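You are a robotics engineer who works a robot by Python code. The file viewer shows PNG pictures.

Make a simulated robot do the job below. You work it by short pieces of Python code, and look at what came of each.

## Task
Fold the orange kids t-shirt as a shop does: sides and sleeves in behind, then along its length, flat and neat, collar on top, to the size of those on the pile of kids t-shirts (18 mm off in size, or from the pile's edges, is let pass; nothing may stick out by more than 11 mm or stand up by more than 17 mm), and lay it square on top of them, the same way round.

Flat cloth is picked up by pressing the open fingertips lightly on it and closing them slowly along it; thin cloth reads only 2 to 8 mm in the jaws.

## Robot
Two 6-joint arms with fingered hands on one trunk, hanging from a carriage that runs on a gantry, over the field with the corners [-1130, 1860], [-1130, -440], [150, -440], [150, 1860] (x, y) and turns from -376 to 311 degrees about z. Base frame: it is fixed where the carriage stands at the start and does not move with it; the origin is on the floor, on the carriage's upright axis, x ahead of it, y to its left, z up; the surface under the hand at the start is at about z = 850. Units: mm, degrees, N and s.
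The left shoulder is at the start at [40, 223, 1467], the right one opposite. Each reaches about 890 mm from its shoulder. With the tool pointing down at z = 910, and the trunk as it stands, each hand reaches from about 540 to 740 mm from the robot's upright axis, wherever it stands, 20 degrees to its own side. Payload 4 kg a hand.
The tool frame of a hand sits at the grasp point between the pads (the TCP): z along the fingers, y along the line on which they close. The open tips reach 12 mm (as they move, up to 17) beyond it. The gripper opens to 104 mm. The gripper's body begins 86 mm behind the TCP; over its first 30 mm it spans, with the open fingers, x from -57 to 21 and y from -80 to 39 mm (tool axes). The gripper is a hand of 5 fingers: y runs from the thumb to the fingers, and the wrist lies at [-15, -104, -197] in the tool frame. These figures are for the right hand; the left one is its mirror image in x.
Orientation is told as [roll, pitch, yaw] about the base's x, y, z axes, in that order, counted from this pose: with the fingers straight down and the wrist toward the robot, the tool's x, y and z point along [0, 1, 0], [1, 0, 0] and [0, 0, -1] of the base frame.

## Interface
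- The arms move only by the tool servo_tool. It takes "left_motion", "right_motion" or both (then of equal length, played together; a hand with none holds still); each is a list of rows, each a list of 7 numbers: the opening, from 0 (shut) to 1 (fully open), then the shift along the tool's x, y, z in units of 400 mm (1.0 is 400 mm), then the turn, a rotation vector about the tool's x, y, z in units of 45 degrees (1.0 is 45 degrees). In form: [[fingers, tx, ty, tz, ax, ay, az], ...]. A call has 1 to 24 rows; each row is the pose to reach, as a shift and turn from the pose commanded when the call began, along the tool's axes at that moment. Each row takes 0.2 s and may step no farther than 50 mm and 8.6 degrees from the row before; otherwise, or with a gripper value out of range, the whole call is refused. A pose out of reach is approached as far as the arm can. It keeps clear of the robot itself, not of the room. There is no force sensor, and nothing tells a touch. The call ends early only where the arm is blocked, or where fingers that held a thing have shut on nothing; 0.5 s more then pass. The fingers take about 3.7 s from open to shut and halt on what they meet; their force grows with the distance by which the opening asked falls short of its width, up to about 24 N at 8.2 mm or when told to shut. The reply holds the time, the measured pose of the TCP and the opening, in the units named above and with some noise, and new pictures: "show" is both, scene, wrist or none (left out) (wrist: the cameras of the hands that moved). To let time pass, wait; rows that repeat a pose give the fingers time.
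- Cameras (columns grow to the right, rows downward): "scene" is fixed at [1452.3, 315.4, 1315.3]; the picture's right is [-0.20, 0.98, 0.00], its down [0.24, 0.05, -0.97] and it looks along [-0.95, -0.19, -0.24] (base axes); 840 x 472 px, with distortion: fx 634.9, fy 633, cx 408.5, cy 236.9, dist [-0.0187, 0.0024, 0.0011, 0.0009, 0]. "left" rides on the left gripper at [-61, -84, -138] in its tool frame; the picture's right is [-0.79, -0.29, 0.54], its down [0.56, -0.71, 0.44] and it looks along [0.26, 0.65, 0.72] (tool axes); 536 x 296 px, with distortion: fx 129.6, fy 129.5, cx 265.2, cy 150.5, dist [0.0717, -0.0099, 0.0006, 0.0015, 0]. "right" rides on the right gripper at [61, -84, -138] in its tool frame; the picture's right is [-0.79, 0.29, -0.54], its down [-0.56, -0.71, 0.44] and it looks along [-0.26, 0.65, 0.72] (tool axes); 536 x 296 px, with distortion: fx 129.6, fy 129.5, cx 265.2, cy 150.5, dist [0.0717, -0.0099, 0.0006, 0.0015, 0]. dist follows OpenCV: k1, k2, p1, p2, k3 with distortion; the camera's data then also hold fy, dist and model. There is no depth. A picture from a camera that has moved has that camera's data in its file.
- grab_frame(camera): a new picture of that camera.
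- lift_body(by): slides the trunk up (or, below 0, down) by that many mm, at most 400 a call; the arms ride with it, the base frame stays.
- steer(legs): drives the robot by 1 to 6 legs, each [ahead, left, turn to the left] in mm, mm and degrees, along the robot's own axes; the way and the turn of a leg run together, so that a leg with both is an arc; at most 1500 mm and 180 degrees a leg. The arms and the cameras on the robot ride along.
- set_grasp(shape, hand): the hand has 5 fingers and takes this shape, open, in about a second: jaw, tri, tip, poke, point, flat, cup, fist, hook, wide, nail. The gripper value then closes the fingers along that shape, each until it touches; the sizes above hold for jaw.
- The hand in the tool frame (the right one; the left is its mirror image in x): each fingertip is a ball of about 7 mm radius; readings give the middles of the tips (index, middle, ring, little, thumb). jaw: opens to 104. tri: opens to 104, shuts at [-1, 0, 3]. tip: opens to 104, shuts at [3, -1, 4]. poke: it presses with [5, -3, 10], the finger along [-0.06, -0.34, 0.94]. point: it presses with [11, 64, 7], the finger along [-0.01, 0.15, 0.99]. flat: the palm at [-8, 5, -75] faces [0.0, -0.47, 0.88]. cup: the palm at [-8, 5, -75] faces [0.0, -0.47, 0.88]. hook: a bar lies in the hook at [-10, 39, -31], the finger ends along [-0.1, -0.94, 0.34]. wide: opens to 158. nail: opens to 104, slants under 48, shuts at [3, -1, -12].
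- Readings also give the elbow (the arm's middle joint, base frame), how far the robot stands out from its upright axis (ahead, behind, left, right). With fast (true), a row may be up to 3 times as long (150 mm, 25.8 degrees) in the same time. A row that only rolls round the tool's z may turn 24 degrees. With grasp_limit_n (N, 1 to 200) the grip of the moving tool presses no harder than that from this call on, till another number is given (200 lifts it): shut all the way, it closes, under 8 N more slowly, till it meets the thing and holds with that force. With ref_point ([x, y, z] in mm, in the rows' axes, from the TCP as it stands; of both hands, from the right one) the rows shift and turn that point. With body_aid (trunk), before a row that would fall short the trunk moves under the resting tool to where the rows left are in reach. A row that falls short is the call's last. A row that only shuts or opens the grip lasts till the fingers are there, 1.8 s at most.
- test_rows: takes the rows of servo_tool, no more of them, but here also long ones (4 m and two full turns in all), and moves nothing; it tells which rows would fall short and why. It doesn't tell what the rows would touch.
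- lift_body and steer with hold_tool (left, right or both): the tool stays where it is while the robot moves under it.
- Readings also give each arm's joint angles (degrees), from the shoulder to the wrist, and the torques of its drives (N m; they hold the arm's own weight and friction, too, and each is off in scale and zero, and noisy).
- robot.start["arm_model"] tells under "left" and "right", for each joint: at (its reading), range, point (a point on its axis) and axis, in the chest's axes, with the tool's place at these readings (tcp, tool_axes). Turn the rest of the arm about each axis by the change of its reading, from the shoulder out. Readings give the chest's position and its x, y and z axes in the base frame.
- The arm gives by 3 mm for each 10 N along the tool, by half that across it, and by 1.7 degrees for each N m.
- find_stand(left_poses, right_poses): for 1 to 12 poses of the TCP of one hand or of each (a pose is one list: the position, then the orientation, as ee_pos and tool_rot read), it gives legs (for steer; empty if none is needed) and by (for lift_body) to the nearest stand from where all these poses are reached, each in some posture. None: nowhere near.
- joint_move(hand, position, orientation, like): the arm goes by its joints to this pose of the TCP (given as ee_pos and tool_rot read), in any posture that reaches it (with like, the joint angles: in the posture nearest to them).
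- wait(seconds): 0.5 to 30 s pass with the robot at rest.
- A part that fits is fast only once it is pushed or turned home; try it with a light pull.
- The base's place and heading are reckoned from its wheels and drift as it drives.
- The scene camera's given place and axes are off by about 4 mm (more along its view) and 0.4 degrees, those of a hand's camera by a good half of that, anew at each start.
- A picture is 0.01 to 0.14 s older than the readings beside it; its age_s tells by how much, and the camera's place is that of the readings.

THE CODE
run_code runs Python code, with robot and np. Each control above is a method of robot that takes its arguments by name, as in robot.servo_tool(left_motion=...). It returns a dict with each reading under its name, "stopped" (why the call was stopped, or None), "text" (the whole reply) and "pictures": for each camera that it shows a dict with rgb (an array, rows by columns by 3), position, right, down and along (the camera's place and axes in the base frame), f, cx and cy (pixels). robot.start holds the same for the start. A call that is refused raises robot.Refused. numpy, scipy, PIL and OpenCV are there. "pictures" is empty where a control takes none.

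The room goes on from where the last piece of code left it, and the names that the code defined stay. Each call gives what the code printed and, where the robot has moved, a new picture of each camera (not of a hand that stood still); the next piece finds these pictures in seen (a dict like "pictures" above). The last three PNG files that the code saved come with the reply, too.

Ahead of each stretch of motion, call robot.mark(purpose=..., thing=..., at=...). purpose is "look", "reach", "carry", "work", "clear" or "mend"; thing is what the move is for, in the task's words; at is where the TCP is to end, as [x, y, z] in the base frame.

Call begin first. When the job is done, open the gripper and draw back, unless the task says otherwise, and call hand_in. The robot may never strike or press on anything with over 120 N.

Request:
begin()

```text
The code runs in /workdir/runs/start0.
time: 0.0
left_ee_pos: [526.4, 332.0, 1159.4]
left_tool_rot: [0.0, 0.0, -0.1]
left_gripper_width: 103.6
left_shape: jaw
left_fingertips: [[-11.0, 58.7, 3.5], [10.7, 59.4, 3.5], [31.2, 58.7, -0.2], [55.2, 54.4, -18.3], [0.4, -59.1, 1.9]]
left_joint angles: [18.3, 15.3, 0.0, 116.1, 14.6, -96.6, 6.6]
left_joint torques: [12.37, 4.38, -0.23, 6.79, -0.69, 0.72, -0.05]
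left_elbow: [173.0, 314.0, 1161.0]
right_ee_pos: [512.2, -92.3, 1253.6]
right_tool_rot: [0.0, -0.1, 0.0]
right_gripper_width: 103.6
right_shape: jaw
right_fingertips: [[11.0, 57.5, 3.0], [-10.5, 59.0, 4.0], [-31.4, 58.5, 0.7], [-55.4, 55.6, -18.3], [0.0, -59.3, 1.9]]
right_joint angles: [28.6, -15.7, 0.0, 123.5, 163.1, 113.6, 170.6]
right_joint torques: [16.14, -2.58, -0.37, 4.21, 0.56, -0.93, 0.07]
right_elbow: [225.0, -130.0, 1191.0]
trunk travel left (down, up): [-800.0, 0.0]
robot x, y, heading: [0.3, -1.5, -0.1]
stands out: [600.0, 90.0, 400.0, 290.0]
chest position: [0.0, -0.0, 1467.0]
chest axes: [[1.0, 0.0, 0.0], [0.0, 1.0, 0.0], [0.0, 0.0, 1.0]]
at 0 s; pictures: scene, right, left
```

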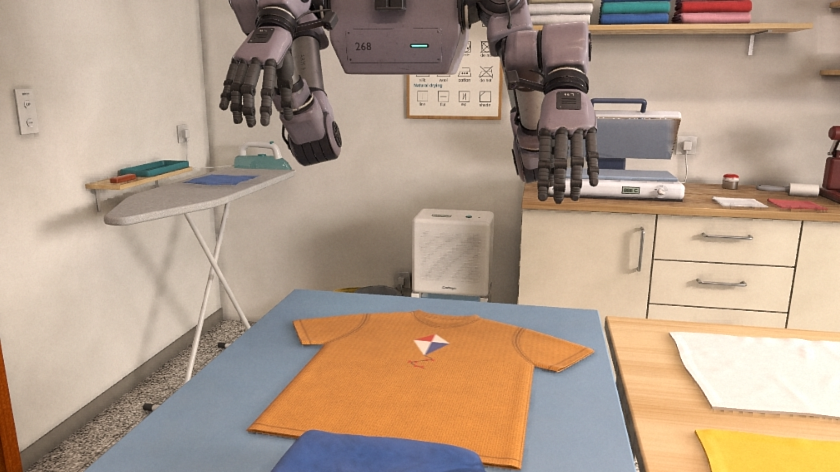

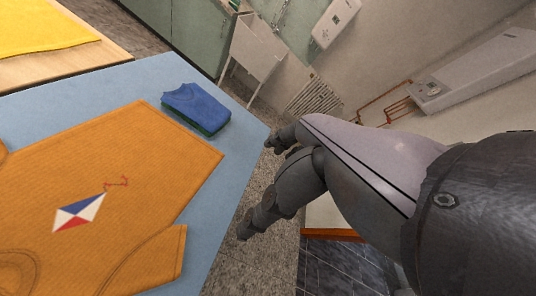

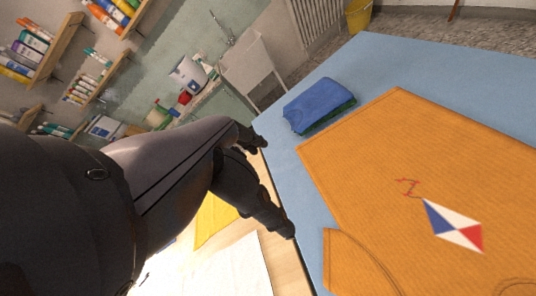

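```python
import numpy as np, cv2, json
from PIL import Image
s=robot.start
print(s.keys())
for k,v in s['pictures'].items():
    print(k,{a:(b if a!='rgb' else b.shape) for a,b in v.items()})
print(json.dumps(s['arm_model'],default=lambda o:o.tolist()))
for k,v in s['pictures'].items():
    im=Image.fromarray(v['rgb']); sc=2 if k=='scene' else 3
    im.resize((im.width*sc,im.height*sc),Image.LANCZOS).save(f'{k}0.png')
```

```text
dict_keys(['stopped', 'text', 'time', 'left_ee_pos', 'left_tool_rot', 'left_gripper_width', 'left_shape', 'left_fingertips', 'left_joint angles', 'left_joint torques', 'left_elbow', 'right_ee_pos', 'right_tool_rot', 'right_gripper_width', 'right_shape', 'right_fingertips', 'right_joint angles', 'right_joint torques', 'right_elbow', 'trunk travel left (down, up)', 'robot x, y, heading', 'stands out', 'chest position', 'chest axes', 'pictures', 'arm_model'])
scene {'position': array([1452.3,  315.4, 1315.3]), 'right': array([-0.1971,  0.9804,  0.    ]), 'down': array([ 0.2386,  0.048 , -0.9699]), 'along': array([-0.9509, -0.1911, -0.2433]), 'f': 634.9, 'cx': 408.5, 'cy': 236.9, 'fy': 633.0, 'dist': array([-0.0187,  0.0024,  0.0011,  0.0009,  0.    ]), 'model': 'radial', 'age_s': 0.129, 'rgb': (472, 840, 3)}
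right {'position': array([ 428.6,  -31.3, 1392.1]), 'right': array([ 0.2872, -0.7885,  0.5439]), 'down': array([-0.7045, -0.5586, -0.4378]), 'along': array([ 0.6491, -0.2574, -0.7159]), 'f': 129.6, 'cx': 265.2, 'cy': 150.5, 'fy': 129.5, 'dist': array([ 0.0717, -0.0099,  0.0006,  0.0015,  0.    ]), 'model': 'radial', 'age_s': 0.108, 'rgb': (296, 536, 3)}
left {'position': array([ 443.3,  270.6, 1296.5]), 'right': array([-0.2902, -0.7885, -0.5422]), 'down': array([-0.7048,  0.5593, -0.4363]), 'along': array([ 0.6473,  0.2556, -0.7181]), 'f': 129.6, 'cx': 265.2, 'cy': 150.5, 'fy': 129.5, 'dist': array([ 0.0717, -0.0099,  0.0006,  0.0015,  0.    ]), 'model': 'radial', 'age_s': 0.106, 'rgb': (296, 536, 3)}
{"left": {"at": [18.35, 15.26, 0.0, 116.08, 14.59, -96.6, 6.64], "range": [[-66.0, 170.0], [-23.0, 147.0], [0.0, 0.0], [2.0, 144.0], [-164.0, 164.0], [-115.0, 115.0], [-172.0, 172.0]], "point": [[40.0, 152.3, 0.0], [40.0, 223.0, 0.0], [71.4, 250.2, -94.5], [173.2, 313.5, -305.6], [265.2, 309.3, -258.5], [422.1, 347.1, -110.3], [455.1, 347.1, -154.2]], "axis": [[0.0, -1.0, 0.0], [0.9492, 0.0, 0.3148], [0.0, 0.0, 0.0], [0.0828, -0.9648, -0.2498], [-0.719, 0.1157, -0.6853], [-0.0936, -0.9932, -0.0695], [-0.6015, 0.0008, 0.7989]], "slides": [false, false, false, false, false, false, false], "tcp": [526.4, 332.0, -307.5], "tool_axes": [[0.0013, 1.0, 0.0], [1.0, -0.0013, -0.0004], [-0.0004, 0.0, -1.0]]}, "right": {"at": [28.59, -15.66, 0.0, 123.46, 163.11, 113.64, 170.65], "range": [[-66.0, 170.0], [-23.0, 147.0], [0.0, 0.0], [2.0, 144.0], [-164.0, 164.0], [-115.0, 115.0], [-172.0, 172.0]], "point": [[40.0, -152.4, 0.0], [40.0, -223.0, 0.0], [87.6, -195.1, -87.3], [225.2, -130.1, -276.4], [298.7, -138.0, -204.3], [407.3, -107.5, -16.3], [440.5, -107.4, -60.2]], "axis": [[0.0, -1.0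, 0.0], [-0.878, 0.0, -0.4786], [0.0, 0.0, 0.0], [0.1292, -0.9629, -0.2371], [0.4785, -0.1489, 0.8654], [0.1287, 0.9868, 0.0986], [0.6038, 0.0008, -0.7971]], "slides": [false, false, false, false, false, false, false], "tcp": [512.2, -92.3, -213.3], "tool_axes": [[-0.0008, 1.0, 0.0004], [1.0, 0.0008, 0.0026], [0.0025, 0.0004, -1.0]]}}
at 0 s; pictures: scene0.png, right0.png, left0.png
```

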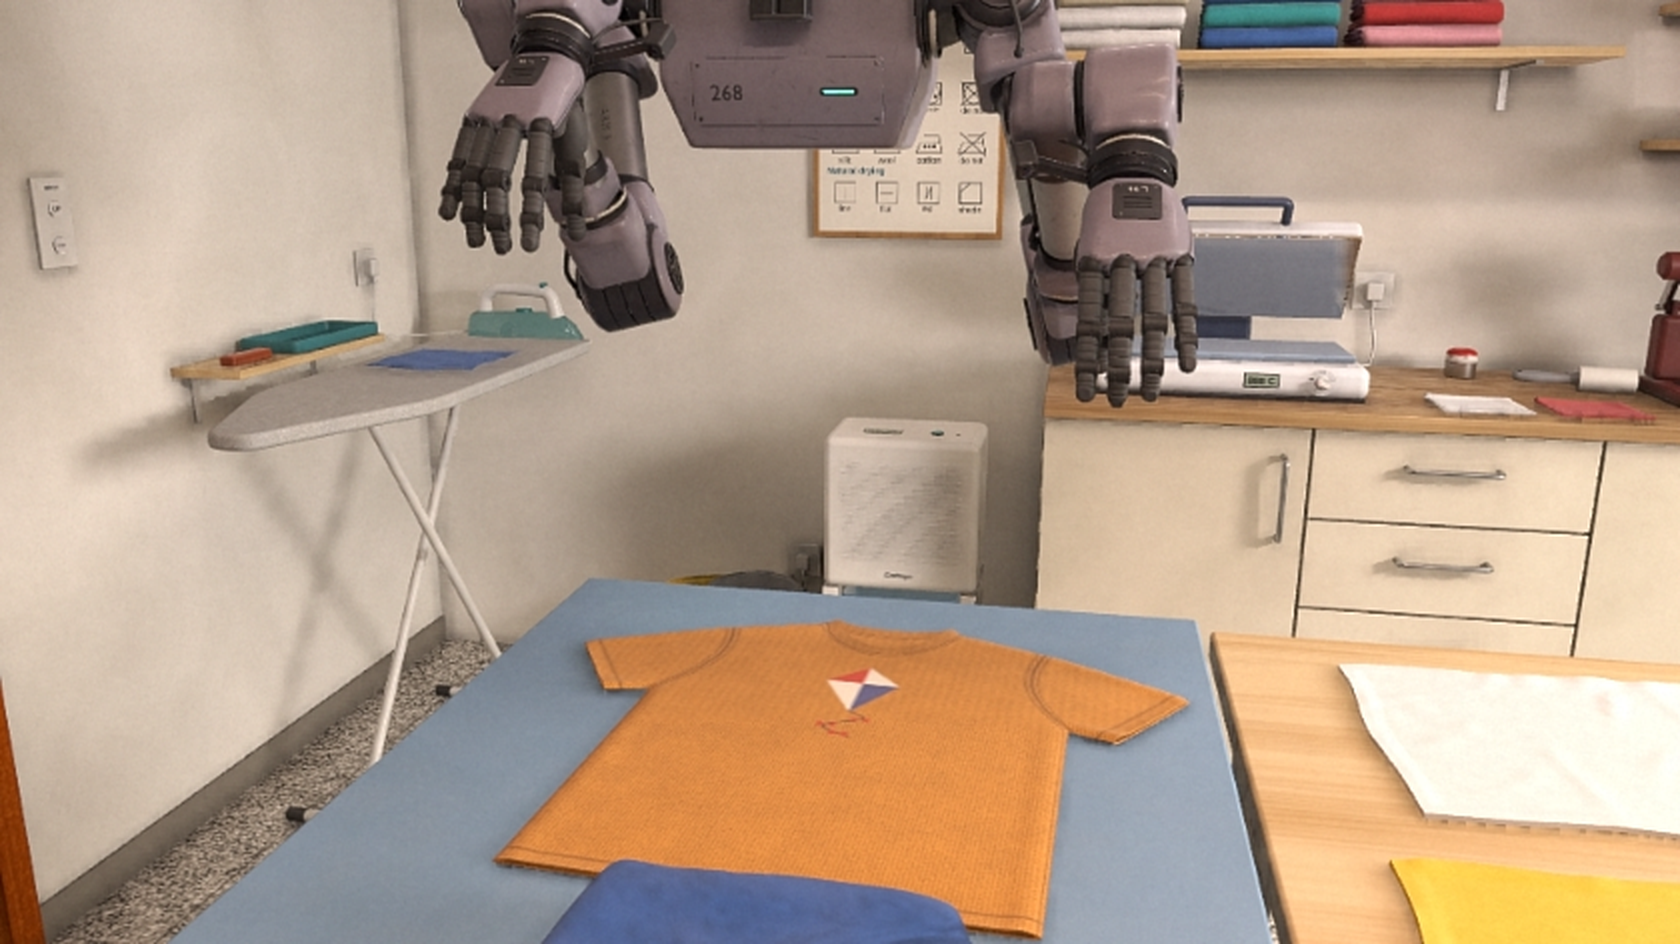

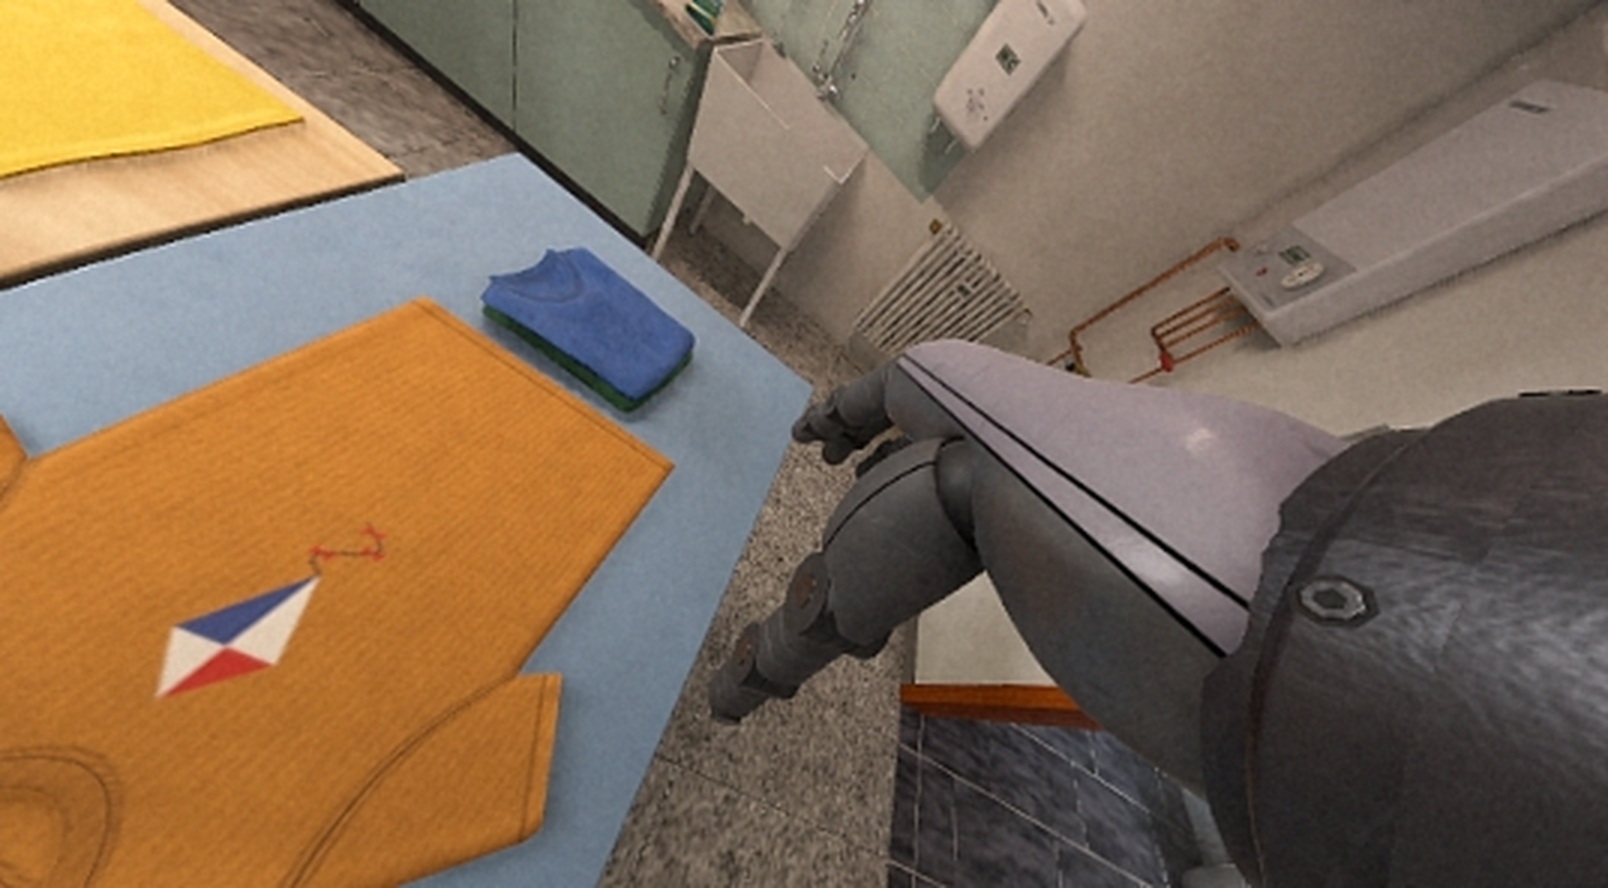

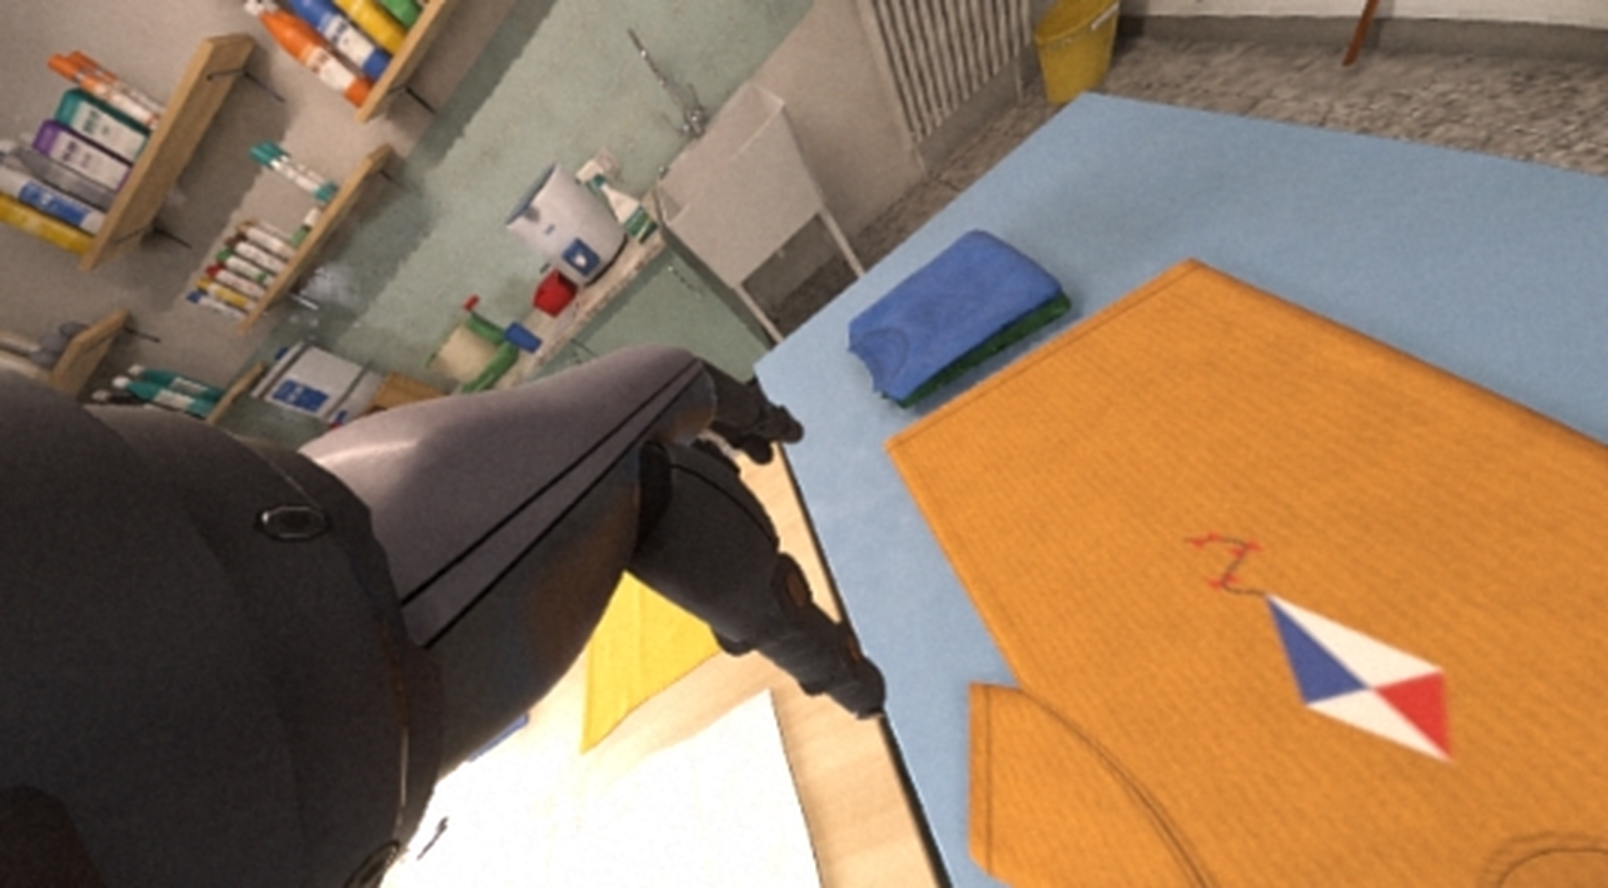

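```python
from scipy.spatial.transform import Rotation as Rot
from PIL import ImageDraw
def camK(c): return np.array([[c['f'],0,c['cx']],[0,c.get('fy',c['f']),c['cy']],[0,0,1.]])
def camR(c):
    M=np.array([c['right'],c['down'],c['along']],float)
    U,_,Vt=np.linalg.svd(M); return U@Vt
def proj(c,P):
    P=np.asarray(P,float); sh=P.shape[:-1]; Q=(P.reshape(-1,3)-c['position'])@camR(c).T
    z=Q[:,2]; x=Q[:,0]/z; y=Q[:,1]/z; k1,k2,p1,p2,k3=c['dist']; r2=x*x+y*y
    d=1+k1*r2+k2*r2**2+k3*r2**3
    u=c['f']*(x*d+2*p1*x*y+p2*(r2+2*x*x))+c['cx']; v=c['fy']*(y*d+p1*(r2+2*y*y)+2*p2*x*y)+c['cy']
    bad=(z<=0)|(r2>6.2); u[bad]=-1e4; v[bad]=-1e4
    return np.stack([u,v],-1).reshape(sh+(2,))
def ray(c,uv):
    p=cv2.undistortPointsIter(np.array([[uv]],float),camK(c),np.array(c['dist'],float),None,None,(cv2.TERM_CRITERIA_COUNT|cv2.TERM_CRITERIA_EPS,100,1e-9))[0,0]
    d=camR(c).T@np.array([p[0],p[1],1.]); return d/np.linalg.norm(d)
def bp(c,uv,z=850):
    d=ray(c,uv); return c['position']+d*(z-c['position'][2])/d[2]
def tri(obs):
    A=np.zeros((3,3));b=np.zeros(3)
    for c,uv in obs:
        d=ray(c,uv);M=np.eye(3)-np.outer(d,d);A+=M;b+=M@c['position']
    p=np.linalg.solve(A,b)
    return p,[float(np.linalg.norm(np.cross(ray(c,uv),p-c['position']))) for c,uv in obs]
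def ortho(c,z=852,xr=(200,1150),yr=(-300,560),sc=1.2,grid=50,name=None):
    # picture: up = +x, left = +y
    H=int((xr[1]-xr[0])*sc);W=int((yr[1]-yr[0])*sc)
    X=xr[1]-(np.arange(H)+.5)/sc; Y=yr[1]-(np.arange(W)+.5)/sc
    P=np.stack([np.repeat(X[:,None],W,1),np.repeat(Y[None],H,0),np.full((H,W),z,float)],-1)
    uv=proj(c,P).astype(np.float32)
    im=cv2.remap(c['rgb'],uv[...,0],uv[...,1],cv2.INTER_CUBIC)
    I=Image.fromarray(im)
    if grid:
        d=ImageDraw.Draw(I,'RGBA')
        for x in range(int(np.ceil(xr[0]/grid))*grid,int(xr[1]),grid):
            v=(xr[1]-x)*sc; d.line([(0,v),(W,v)],fill=(255,255,255,70)); d.text((2,v),str(x),fill=(255,255,0,255))
        for y in range(int(np.ceil(yr[0]/grid))*grid,int(yr[1]),grid):
            u=(yr[1]-y)*sc; d.line([(u,0),(u,H)],fill=(255,255,255,70)); d.text((u+2,2),str(y),fill=(255,255,0,255))
    if name: I.save(name)
    return I
P0=robot.start['pictures']
for k in P0: ortho(P0[k],name=f'o_{k}.png')
S,Rr,L=P0['scene'],P0['right'],P0['left']
def a(u,v,s): return ((u+.5)/s-.5,(v+.5)/s-.5)
pts={'hemL':[(S,a(1041,936,2)),(Rr,a(420,297,3)),(L,a(886,446,3))],
'hemR':[(S,a(495,860,2)),(Rr,a(675,466,3)),(L,a(1190,259,3))],
'kitebot':[(S,a(850,711,2)),(Rr,a(319,575,3)),(L,a(1267,595,3))],
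'kitetop':[(S,a(871,668,2)),(Rr,a(157,698,3)),(L,a(1451,761,3))],
'kitec':[(S,a(862,684,2)),(Rr,a(226,645,3)),(L,a(1372,688,3))],
'tabFL':[(Rr,a(519,152,3)),(L,a(752,364,3))],
'tabFR':[(Rr,a(812,386,3)),(L,a(1084,92,3))],
}
for k,o in pts.items():
    p,e=tri(o); print(k,p.round(1),np.round(e,1),[bp(c,uv,852)[:2].round(1) for c,uv in o])
```

```text
hemL [759.5 311.3 855.5] [3.5 3.7 6.4] [array([755.7, 314.7]), array([764.7, 317.5]), array([758.8, 305.6])]
hemR [745.8 -49.9 855.7] [1.7 1.6 1.8] [array([741.3, -50.7]), array([749.9, -50.2]), array([747.2, -54.1])]
kitebot [469.7 143.6 858.1] [2.5 1.  2.7] [array([458.1, 144. ]), array([471.2, 145.7]), array([469.1, 139.1])]
kitetop [376.2 147.3 859.1] [2.  0.3 2.2] [array([361. , 146.9]), array([375.2, 150. ]), array([375.2, 143. ])]
kitec [411.7 145.4 858.5] [1.7 0.9 2.3] [array([399.2, 144.7]), array([411.6, 148.4]), array([410.8, 141.1])]
tabFL [1098.7  441.3  863.4] [1.2 1.2] [array([1115. ,  452.7]), array([1113.9,  445.2])]
tabFR [1085.5 -194.8  867. ] [3. 3.] [array([1109.1, -199.6]), array([1102.5, -209.2])]
at 0 s; pictures: o_scene.png, o_right.png, o_left.png
```

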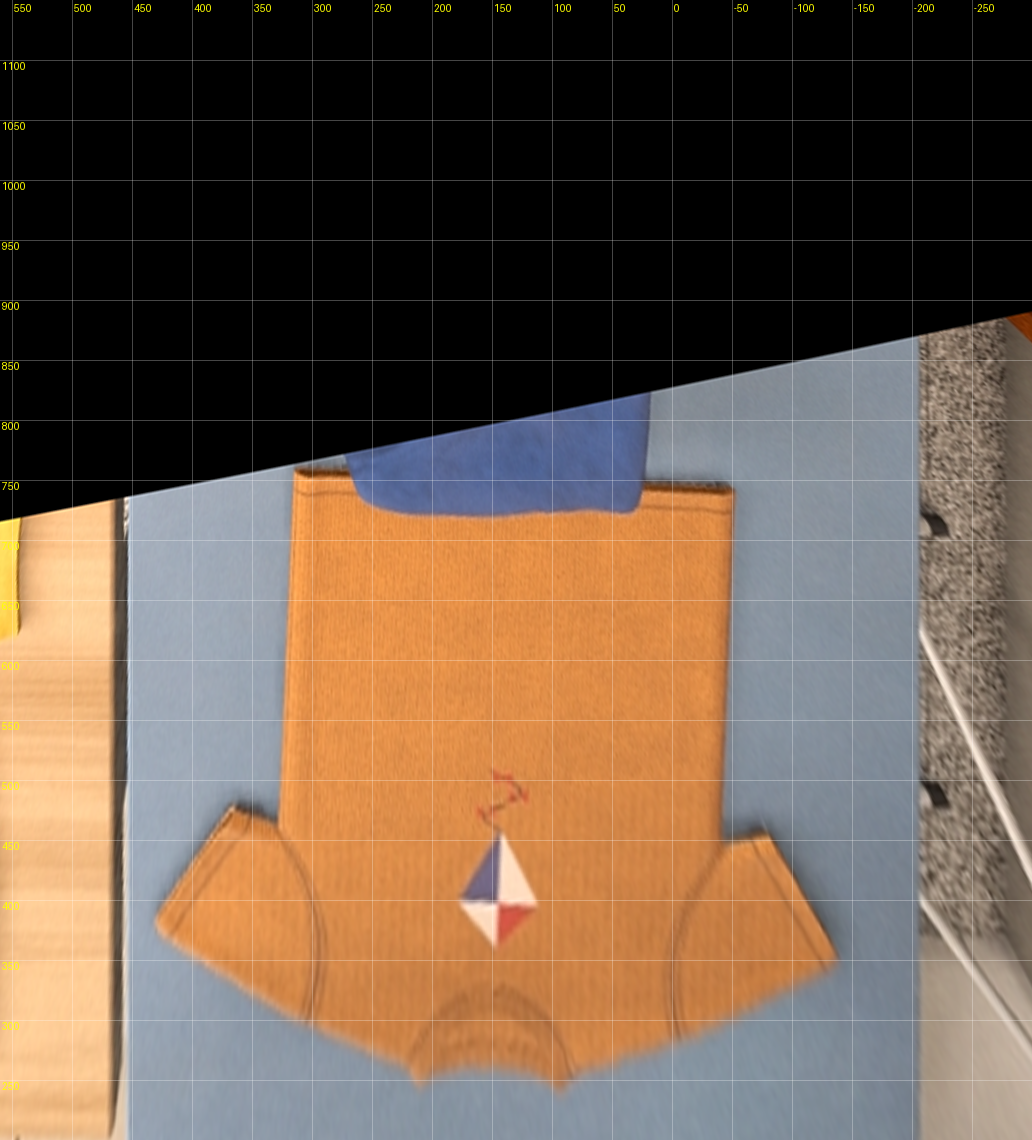

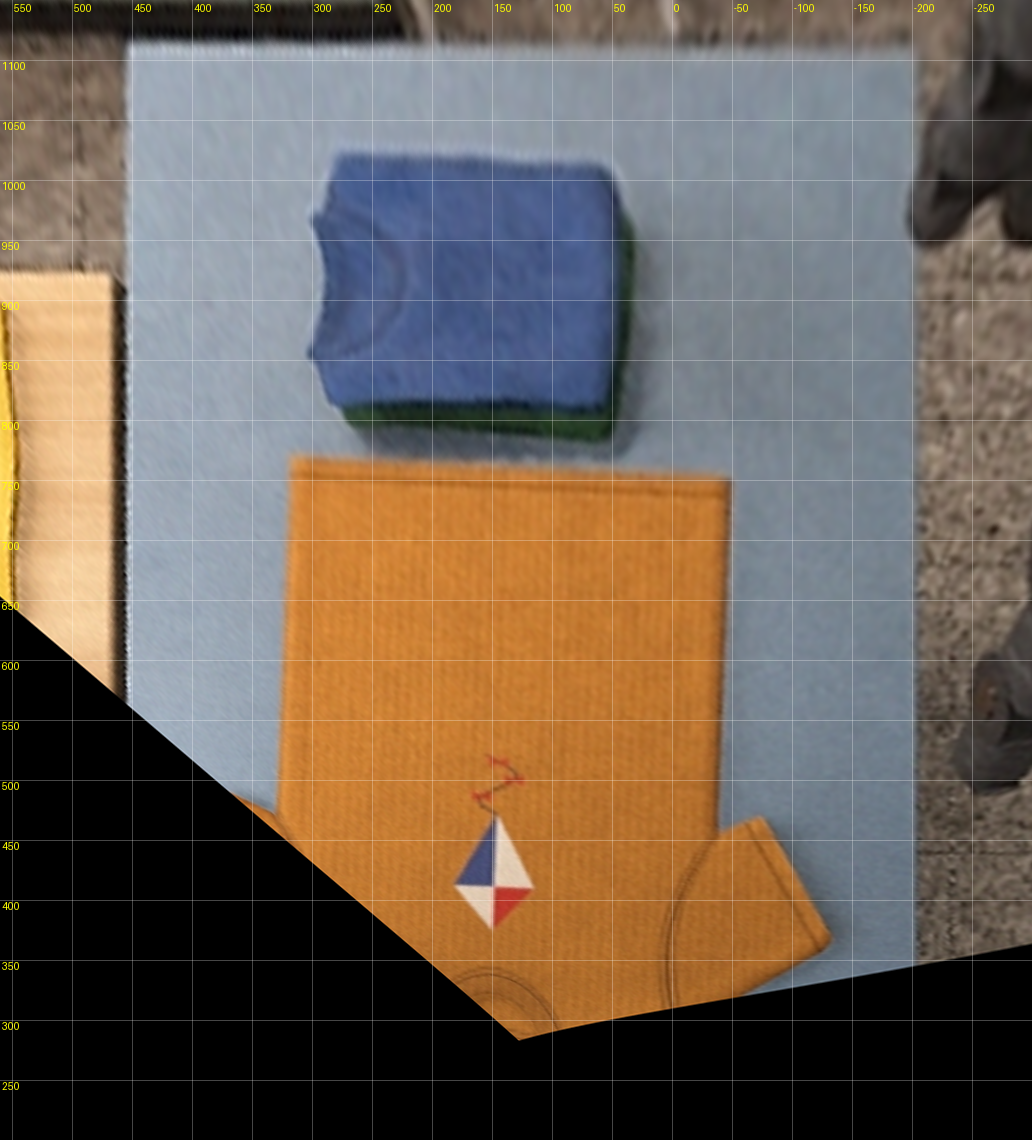

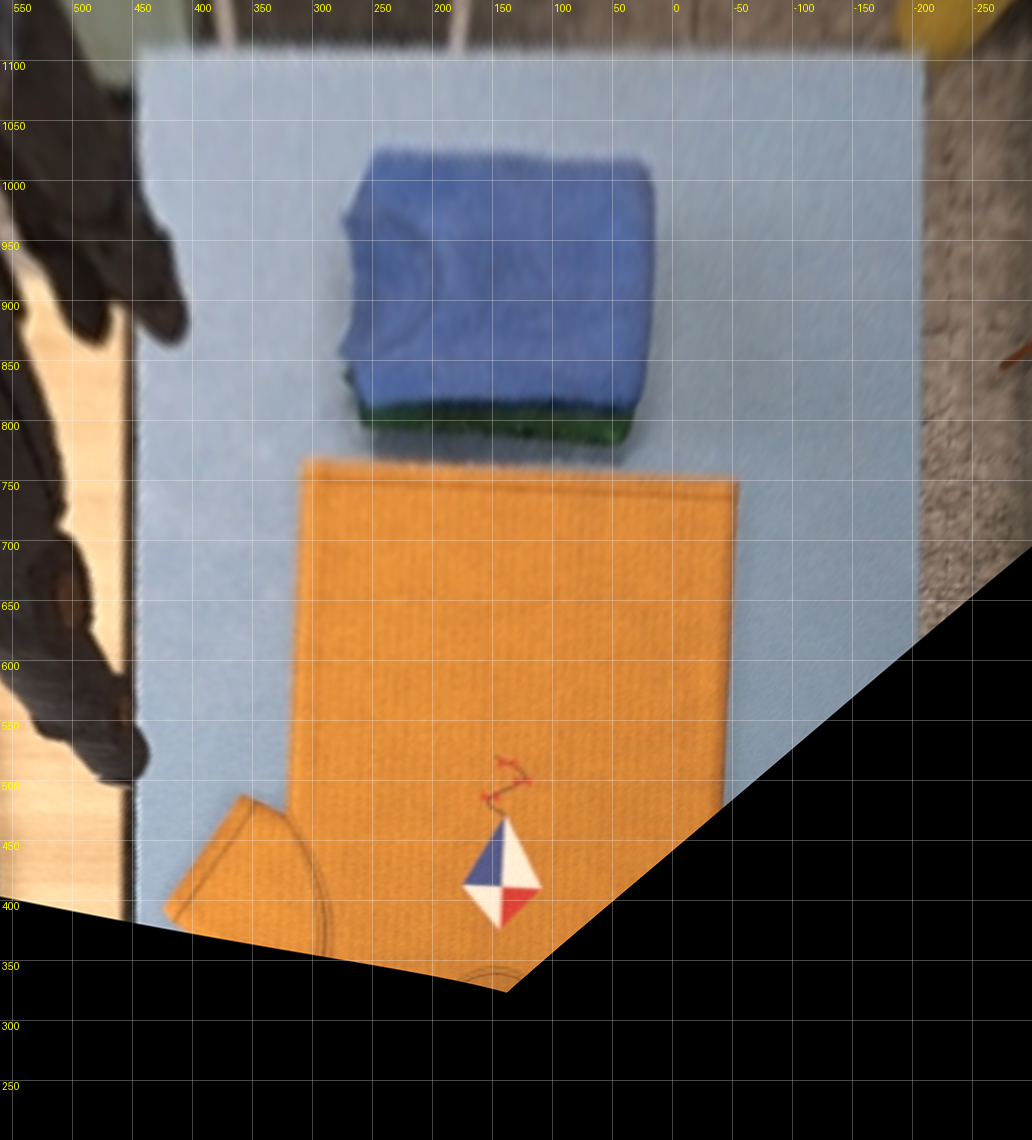

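```python
def grab(cam,n=1):
    out=None;acc=0
    for i in range(n):
        r=robot.grab_frame(camera=cam)
        c=r['pictures'][cam] if 'pictures' in r else r
        acc=acc+c['rgb'].astype(float); out=c
    out=dict(out); out['rgb']=np.clip(acc/n+.5,0,255).astype(np.uint8); return out
def crop(c,box,sc,name=None,step=10,gain=1.0):
    im=Image.fromarray(np.clip(c['rgb']*gain,0,255).astype(np.uint8)).crop(box); im=im.resize((im.width*sc,im.height*sc),Image.BICUBIC)
    d=ImageDraw.Draw(im,'RGBA')
    if step:
        for u in range(int(np.ceil(box[0]/step))*step,box[2],step):
            X=(u-box[0]+.5)*sc; d.line([(X,0),(X,im.height)],fill=(255,255,255,50)); d.text((X+2,2),str(u),fill=(255,255,0,255))
        for v in range(int(np.ceil(box[1]/step))*step,box[3],step):
            Y=(v-box[1]+.5)*sc; d.line([(0,Y),(im.width,Y)],fill=(255,255,255,50)); d.text((2,Y+2),str(v),fill=(255,255,0,255))
    if name: im.save(name)
    return im
A0={k:grab(k,6) for k in ['scene','left','right']}
crop(A0['right'],(145,70,245,150),12,'pr.png',gain=1.4)
crop(A0['left'],(270,65,370,145),12,'pl.png',gain=1.3)
crop(A0['scene'],(230,400,550,472),5,'ps.png',step=20)
print(A0['left']['position'],A0['right']['position'])
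```

```text
[ 443.3  270.6 1296.5] [ 428.6  -31.3 1392.1]
at 0 s; pictures: pr.png, pl.png, ps.png
```

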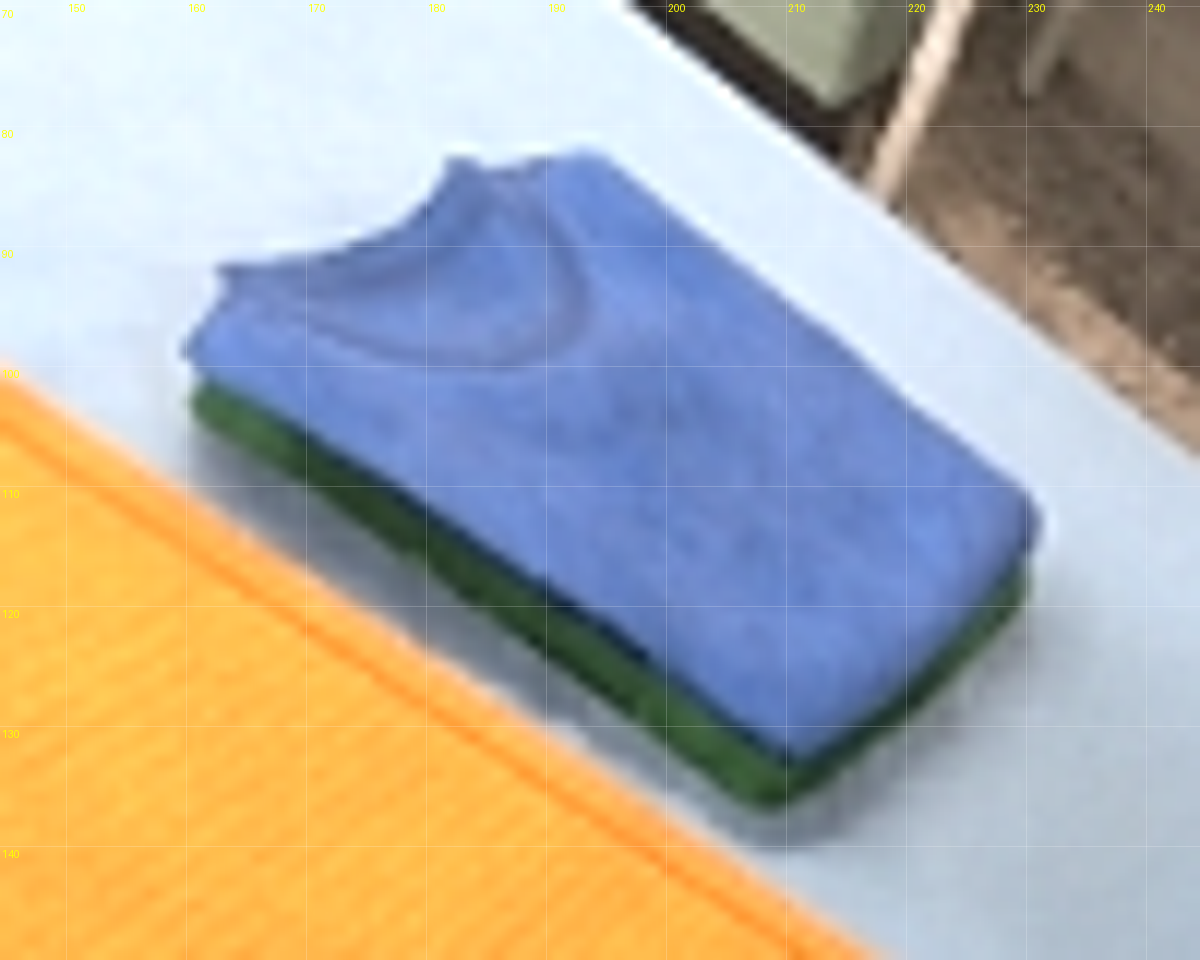

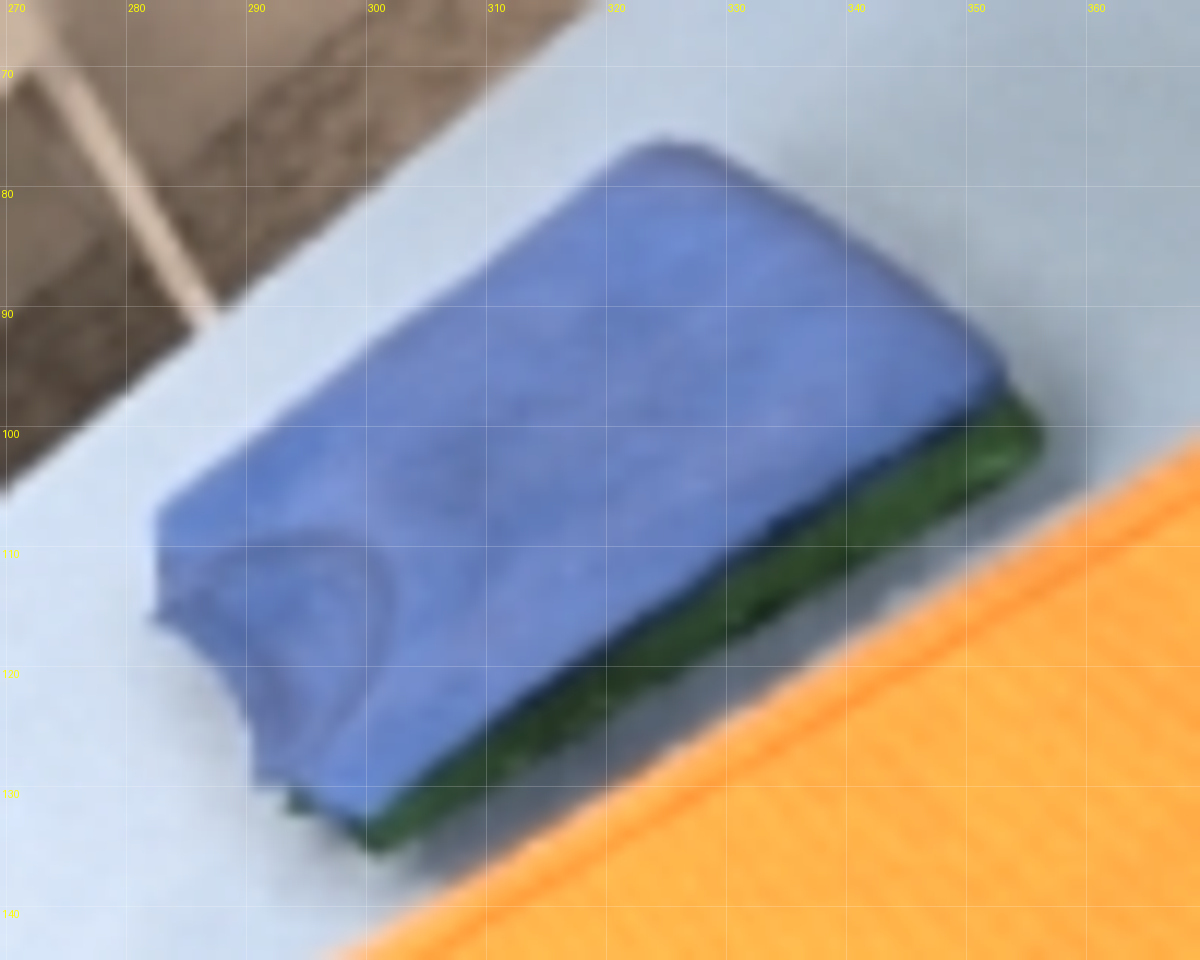

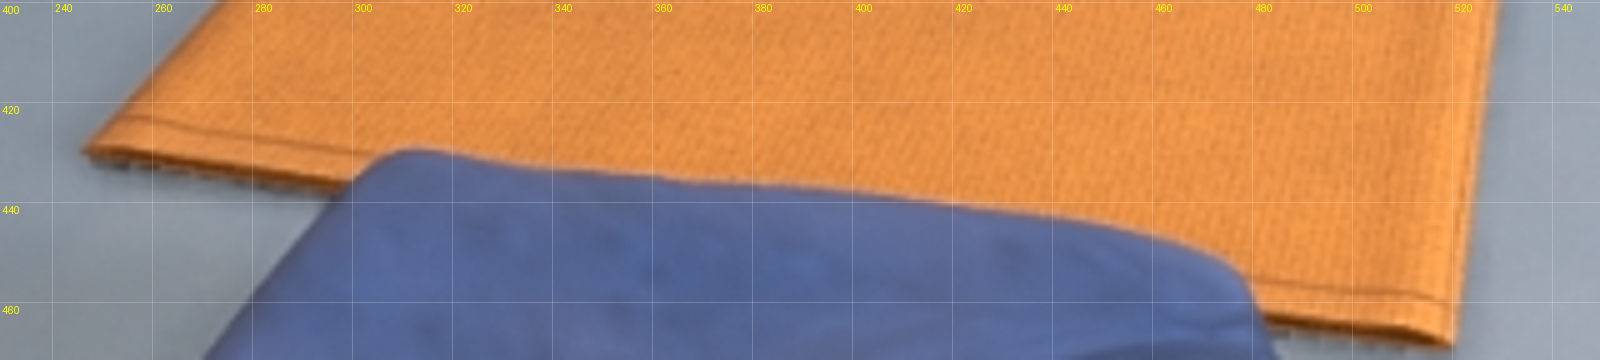

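```python
S,Rr,L=A0['scene'],A0['right'],A0['left']
pp={'colN':[(Rr,(162.5,91.8)),(L,(290.6,129.8))],
'colF':[(Rr,(182,82.6)),(L,(282,116.2))],
'shN':[(Rr,(159.6,99)),(L,(300.3,132.6)),(S,(477,454))],
'shF':[(Rr,(193.8,82)),(L,(282.6,107.3))],
'foldN':[(Rr,(210.5,132.3)),(L,(353.3,96)),(S,(308,430))],
'foldF':[(Rr,(231,112)),(L,(325.5,76))],
'gshN':[(Rr,(160.5,103.5)),(L,(301,135.6))],
'gfoldN':[(Rr,(208.5,137)),(L,(356.5,101.5))],
}
for k,o in pp.items():
    p,e=tri(o); print(k,p.round(1),np.round(e,1),[bp(c,uv,888)[:2].round(1) for c,uv in o])

AM=robot.start['arm_model']
def fk(h,q,full=False):
    m=AM[h]; R=np.eye(3); t=np.zeros(3); pts=[];ax=[]
    for i in range(7):
        a_=np.array(m['axis'][i],float); p=np.array(m['point'][i],float)
        pts.append(R@p+t); ax.append(R@a_)
        if np.linalg.norm(a_)<.5: continue
        a_/=np.linalg.norm(a_)
        Ri=Rot.from_rotvec(a_*np.radians(q[i]-m['at'][i])).as_matrix()
        t=R@(p-Ri@p)+t; R=R@Ri
    P=R@np.array(m['tcp'])+t; T=R@np.array(m['tool_axes']).T
    return (P,T,np.array(pts),np.array(ax)) if full else (P,T)
T0=np.array([[0,1,0],[1,0,0],[0,0,-1.]]).T
def rpy2T(r): return Rot.from_euler('xyz',r,degrees=True).as_matrix()@T0
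def T2rpy(T): return Rot.from_matrix(T@T0.T).as_euler('xyz',degrees=True)
IDX=[0,1,3,4,5,6]
def ik(h,P,T,q0,base=(0,0,0,1467),it=60):
    Rb=Rot.from_euler('z',base[2],degrees=True).as_matrix()
    Pc=Rb.T@(np.array(P,float)-[base[0],base[1],base[3]]); Tc=Rb.T@T
    q=np.array(q0,float); rg=np.array(AM[h]['range'])
    for _ in range(it):
        p,t,pts,ax=fk(h,q,True)
        e=np.r_[Pc-p,300*Rot.from_matrix(Tc@t.T).as_rotvec()]
        if np.linalg.norm(e)<.05: break
        J=np.array([np.r_[np.cross(ax[i],p-pts[i]),300*ax[i]] for i in IDX]).T
        dq=np.degrees(np.linalg.solve(J.T@J+100*np.eye(6),J.T@e)); dq*=min(1,20/max(abs(dq).max(),1e-9))
        q[IDX]+=dq; q=np.clip(q,rg[:,0],rg[:,1])
    mg=np.minimum(q-rg[:,0],rg[:,1]-q)[IDX].min()
    return q,float(np.linalg.norm(e)),float(mg)
QN={'left':[18,15,0,100,14,-80,6],'right':[18,15,0,100,-14,-80,-6]}
for h in ['left','right']:
    print(h,fk(h,robot.start[h+'_joint angles'])[0])
for q0 in ([18,15,0,100,-14,-80,-6],[18,15,0,100,14,-80,6],[18,15,0,100,14,80,6]):
    print(ik('right',[526,-332,1159],rpy2T([0,0,0]),q0))
```

```text
colN [818.7 277.5 894.4] [0.5 0.5] [array([824.3, 281.8]), array([823.9, 277.6])]
colF [922.5 275.  893.3] [1.7 1.7] [array([930.1, 279.4]), array([926.2, 274.7])]
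shN [786.1 260.4 886. ] [4.4 7.1 3.9] [array([787.5, 264.1]), array([781.8, 253.7]), array([792.2, 264.4])]
shF [964.3 250.  899.8] [2.4 2.4] [array([980.7, 258.3]), array([975.8, 249. ])]
foldN [783.   52.2 890. ] [2.5 2.9 1.4] [array([787.,  54.]), array([782.5,  49.1]), array([781.8,  52.5])]
foldF [950.1  44.  900.5] [3.7 3.7] [array([968.8,  47.1]), array([960. ,  37.8])]
gshN [782.4 258.  871.2] [1.2 1.2] [array([772.4, 249.2]), array([767.5, 258.3])]
gfoldN [770.   49.5 871.6] [1.6 1.6] [array([761. ,  47.2]), array([755.5,  58.3])]
left [ 526.10327865  332.26703515 -307.74696336]
right [ 512.2902199   -92.15359153 -212.88737456]
(array([ 18.20977829,  15.22529646,   0.        , 116.16490544,
        14.483063  , -96.53737997,   6.68759495]), 0.04220206621372894, 18.46262002793644)
(array([ 18.20823458,  15.22532219,   0.        , 116.15899645,
        14.48170454, -96.52796317,   6.68741342]), 0.0005818089532280799, 18.472036832804207)
(array([  15.90275109,   61.85742005,    0.        ,  136.73053556,
        164.        ,   94.36627876, -139.88909021]), 478.31536462900516, 0.0)
at 0 s; pictures: none, as the robot has not moved
```

```python
QN={'left':[18,15,0,100,14,-80,6],'right':[18,15,0,100,14,-80,6]}
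def reachmap(h,rpy,z,cz,xs=range(200,901,50),ys=range(400,-301,-100)):
    print(h,rpy,'z',z,'chest',cz); print('   y\\x',' '.join(f'{x:4d}' for x in xs))
    for y in ys:
        row=[]
        for x in xs:
            q,e,mg=ik(h,[x,y,z],rpy2T(rpy),QN[h],(0,0,0,cz))
            row.append(f'{mg:4.0f}' if e<1 else '   .')
        print(f'{y:6d}',' '.join(row))
for cz in (1467,1350,1250):
    reachmap('left',[0,0,0],860,cz)
reachmap('left',[0,0,-45],860,1350)
reachmap('left',[0,0,-90],860,1350)
reachmap('left',[0,0,45],860,1350)
reachmap('left',[0,0,0],1380,1467)
reachmap('left',[0,-45,0],1380,1467)
reachmap('left',[0,-80,0],1380,1467)
```

```text
left [0, 0, 0] z 860 chest 1467
   y\x  200  250  300  350  400  450  500  550  600  650  700  750  800  850  900
   400   19   27   35   44   44   42   39   38   36    .    .    .    .    .    .
   300   21   29   29   28   28   27   27   26   26   19    .    .    .    .    .
   200    7    8    9   10   11   13   14   15   16   17    .    .    .    .    .
   100    .    .    .    .    .    .    2    4    7    .    .    .    .    .    .
     0    .    .    .    .    .    .    .    .    0    .    .    .    .    .    .
  -100    .    .    .    .    .    .    .    .    .    .    .    .    .    .    .
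  -200    .    .    .    .    .    .    .    .    .    .    .    .    .    .    .
  -300    .    .    .    .    .    .    .    .    .    .    .    .    .    .    .
left [0, 0, 0] z 860 chest 1350
   y\x  200  250  300  350  400  450  500  550  600  650  700  750  800  850  900
   400    .   10   21   25   30   38   46   42   39   37   25    .    .    .    .
   300    9   11   14   20   26   29   28   28   27   26   26    .    .    .    .
   200    .    .    .    3    6    8   10   12   14   15   16    .    .    .    .
   100    .    .    .    .    .    .    .    .    2    5    7    .    .    .    .
     0    .    .    .    .    .    .    .    .    .    .    .    .    .    .    .
  -100    .    .    .    .    .    .    .    .    .    .    .    .    .    .    .
  -200    .    .    .    .    .    .    .    .    .    .    .    .    .    .    .
  -300    .    .    .    .    .    .    .    .    .    .    .    .    .    .    .
left [0, 0, 0] z 860 chest 1250
   y\x  200  250  300  350  400  450  500  550  600  650  700  750  800  850  900
   400    .    .    .    .   16   24   33   38   40   39   37    .    .    .    .
   300    .    .    .    4   11   20   29   29   28   27   26   26    .    .    .
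   200    .    .    .    .    .    3    7   10   12   14   15   16    .    .    .
   100    .    .    .    .    .    .    .    .    .    2    5    8    .    .    .
     0    .    .    .    .    .    .    .    .    .    .    .    .    .    .    .
  -100    .    .    .    .    .    .    .    .    .    .    .    .    .    .    .
  -200    .    .    .    .    .    .    .    .    .    .    .    .    .    .    .
  -300    .    .    .    .    .    .    .    .    .    .    .    .    .    .    .
left [0, 0, -45] z 860 chest 1350
   y\x  200  250  300  350  400  450  500  550  600  650  700  750  800  850  900
   400    .    .   23   31   38   47   42   40   42    .    .    .    .    .    .
   300    9   12   16   22   29   38   38   38   36   34    .    .    .    .    .
   200    4    8   13   19   24   24   24   24   24   24    .    .    .    .    .
   100    .    .    .    .    1    4    7    9   11   13    .    .    .    .    .
     0    .    .    .    .    .    .    .    .    1    4    .    .    .    .    .
  -100    .    .    .    .    .    .    .    .    .    .    .    .    .    .    .
  -200    .    .    .    .    .    .    .    .    .    .    .    .    .    .    .
  -300    .    .    .    .    .    .    .    .    .    .    .    .    .    .    .
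left [0, 0, -90] z 860 chest 1350
   y\x  200  250  300  350  400  450  500  550  600  650  700  750  800  850  900
   400    7   30   37   28   20   15   14   21    .    .    .    .    .    .    .
   300   13   19   25   21   16   14   14   17    .    .    .    .    .    .    .
   200    8   14   12   10   10   11   13   17   25    .    .    .    .    .    .
   100    .    1    4    6    8   11   14   15   16    .    .    .    .    .    .
     0    .    .    .    .    .    .    1    4    7    .    .    .    .    .    .
  -100    .    .    .    .    .    .    .    .    .    .    .    .    .    .    .
  -200    .    .    .    .    .    .    .    .    .    .    .    .    .    .    .
  -300    .    .    .    .    .    .    .    .    .    .    .    .    .    .    .
left [0, 0, 45] z 860 chest 1350
   y\x  200  250  300  350  400  450  500  550  600  650  700  750  800  850  900
   400   14   18   22   28   35   34   32   31   30   29    8    .    .    .    .
   300    8   10   11   13   14   15   16   17   18   19   20    .    .    .    .
   200    .    .    .    .    .    .    2    5    7    9   11    .    .    .    .
   100    .    .    .    .    .    .    .    .    .    1    .    .    .    .    .
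     0    .    .    .    .    .    .    .    .    .    .    .    .    .    .    .
  -100    .    .    .    .    .    .    .    .    .    .    .    .    .    .    .
  -200    .    .    .    .    .    .    .    .    .    .    .    .    .    .    .
  -300    .    .    .    .    .    .    .    .    .    .    .    .    .    .    .
left [0, 0, 0] z 1380 chest 1467
   y\x  200  250  300  350  400  450  500  550  600  650  700  750  800  850  900
   400    .    .    .    .    .   12    .    .    0    8   17   31    .    .    .
   300    .    .    .    .    .    .    .    .    .    4   13   25    .    .    .
   200    .    .    .    .    .    .    .    .    .    5   14   16    .    .    .
   100    .    .    .    .    .    .    .    .    .    .    3    6    .    .    .
     0    .    .    .    .    .    .    .    .    .    .    .    .    .    .    .
  -100    .    .    .    .    .    .    .    .    .    .    .    .    .    .    .
  -200    .    .    .    .    .    .    .    .    .    .    .    .    .    .    .
  -300    .    .    .    .    .    .    .    .    .    .    .    .    .    .    .
left [0, -45, 0] z 1380 chest 1467
   y\x  200  250  300  350  400  450  500  550  600  650  700  750  800  850  900
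   400    .    .    .    .    .    .    .   15   22   32   44   43   39   37    .
   300    .    .    .    .    .    .    .    7   17   28   29   28   27   26   26
   200    .    .    .    .    .    .    .    .    2    6   10   12   14   15   17
   100    .    .    .    .    .    .    .    .    .    .    .    .    2    6    .
     0    .    .    .    .    .    .    .    .    .    .    .    .    .    .    .
  -100    .    .    .    .    .    .    .    .    .    .    .    .    .    .    .
  -200    .    .    .    .    .    .    .    .    .    .    .    .    .    .    .
  -300    .    .    .    .    .    .    .    .    .    .    .    .    .    .    .
left [0, -80, 0] z 1380 chest 1467
   y\x  200  250  300  350  400  450  500  550  600  650  700  750  800  850  900
   400    .    .    .    .    .    .    .   23    .    .    .   43   41   15    .
   300    .    .    .    .    .    .    .    .   29   29   28   27   27   26    .
   200    .    .    .    .    .    .    .    1    5    8   11    .    .   16    .
   100    .    .    .    .    .    .    .    .    .    .    .    .    .    7    .
     0    .    .    .    .    .    .    .    .    .    .    .    .    .    .    .
  -100    .    .    .    .    .    .    .    .    .    .    .    .    .    .    .
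  -200    .    .    .    .    .    .    .    .    .    .    .    .    .    .    .
  -300    .    .    .    .    .    .    .    .    .    .    .    .    .    .    .
at 0 s; pictures: none, as the robot has not moved
```

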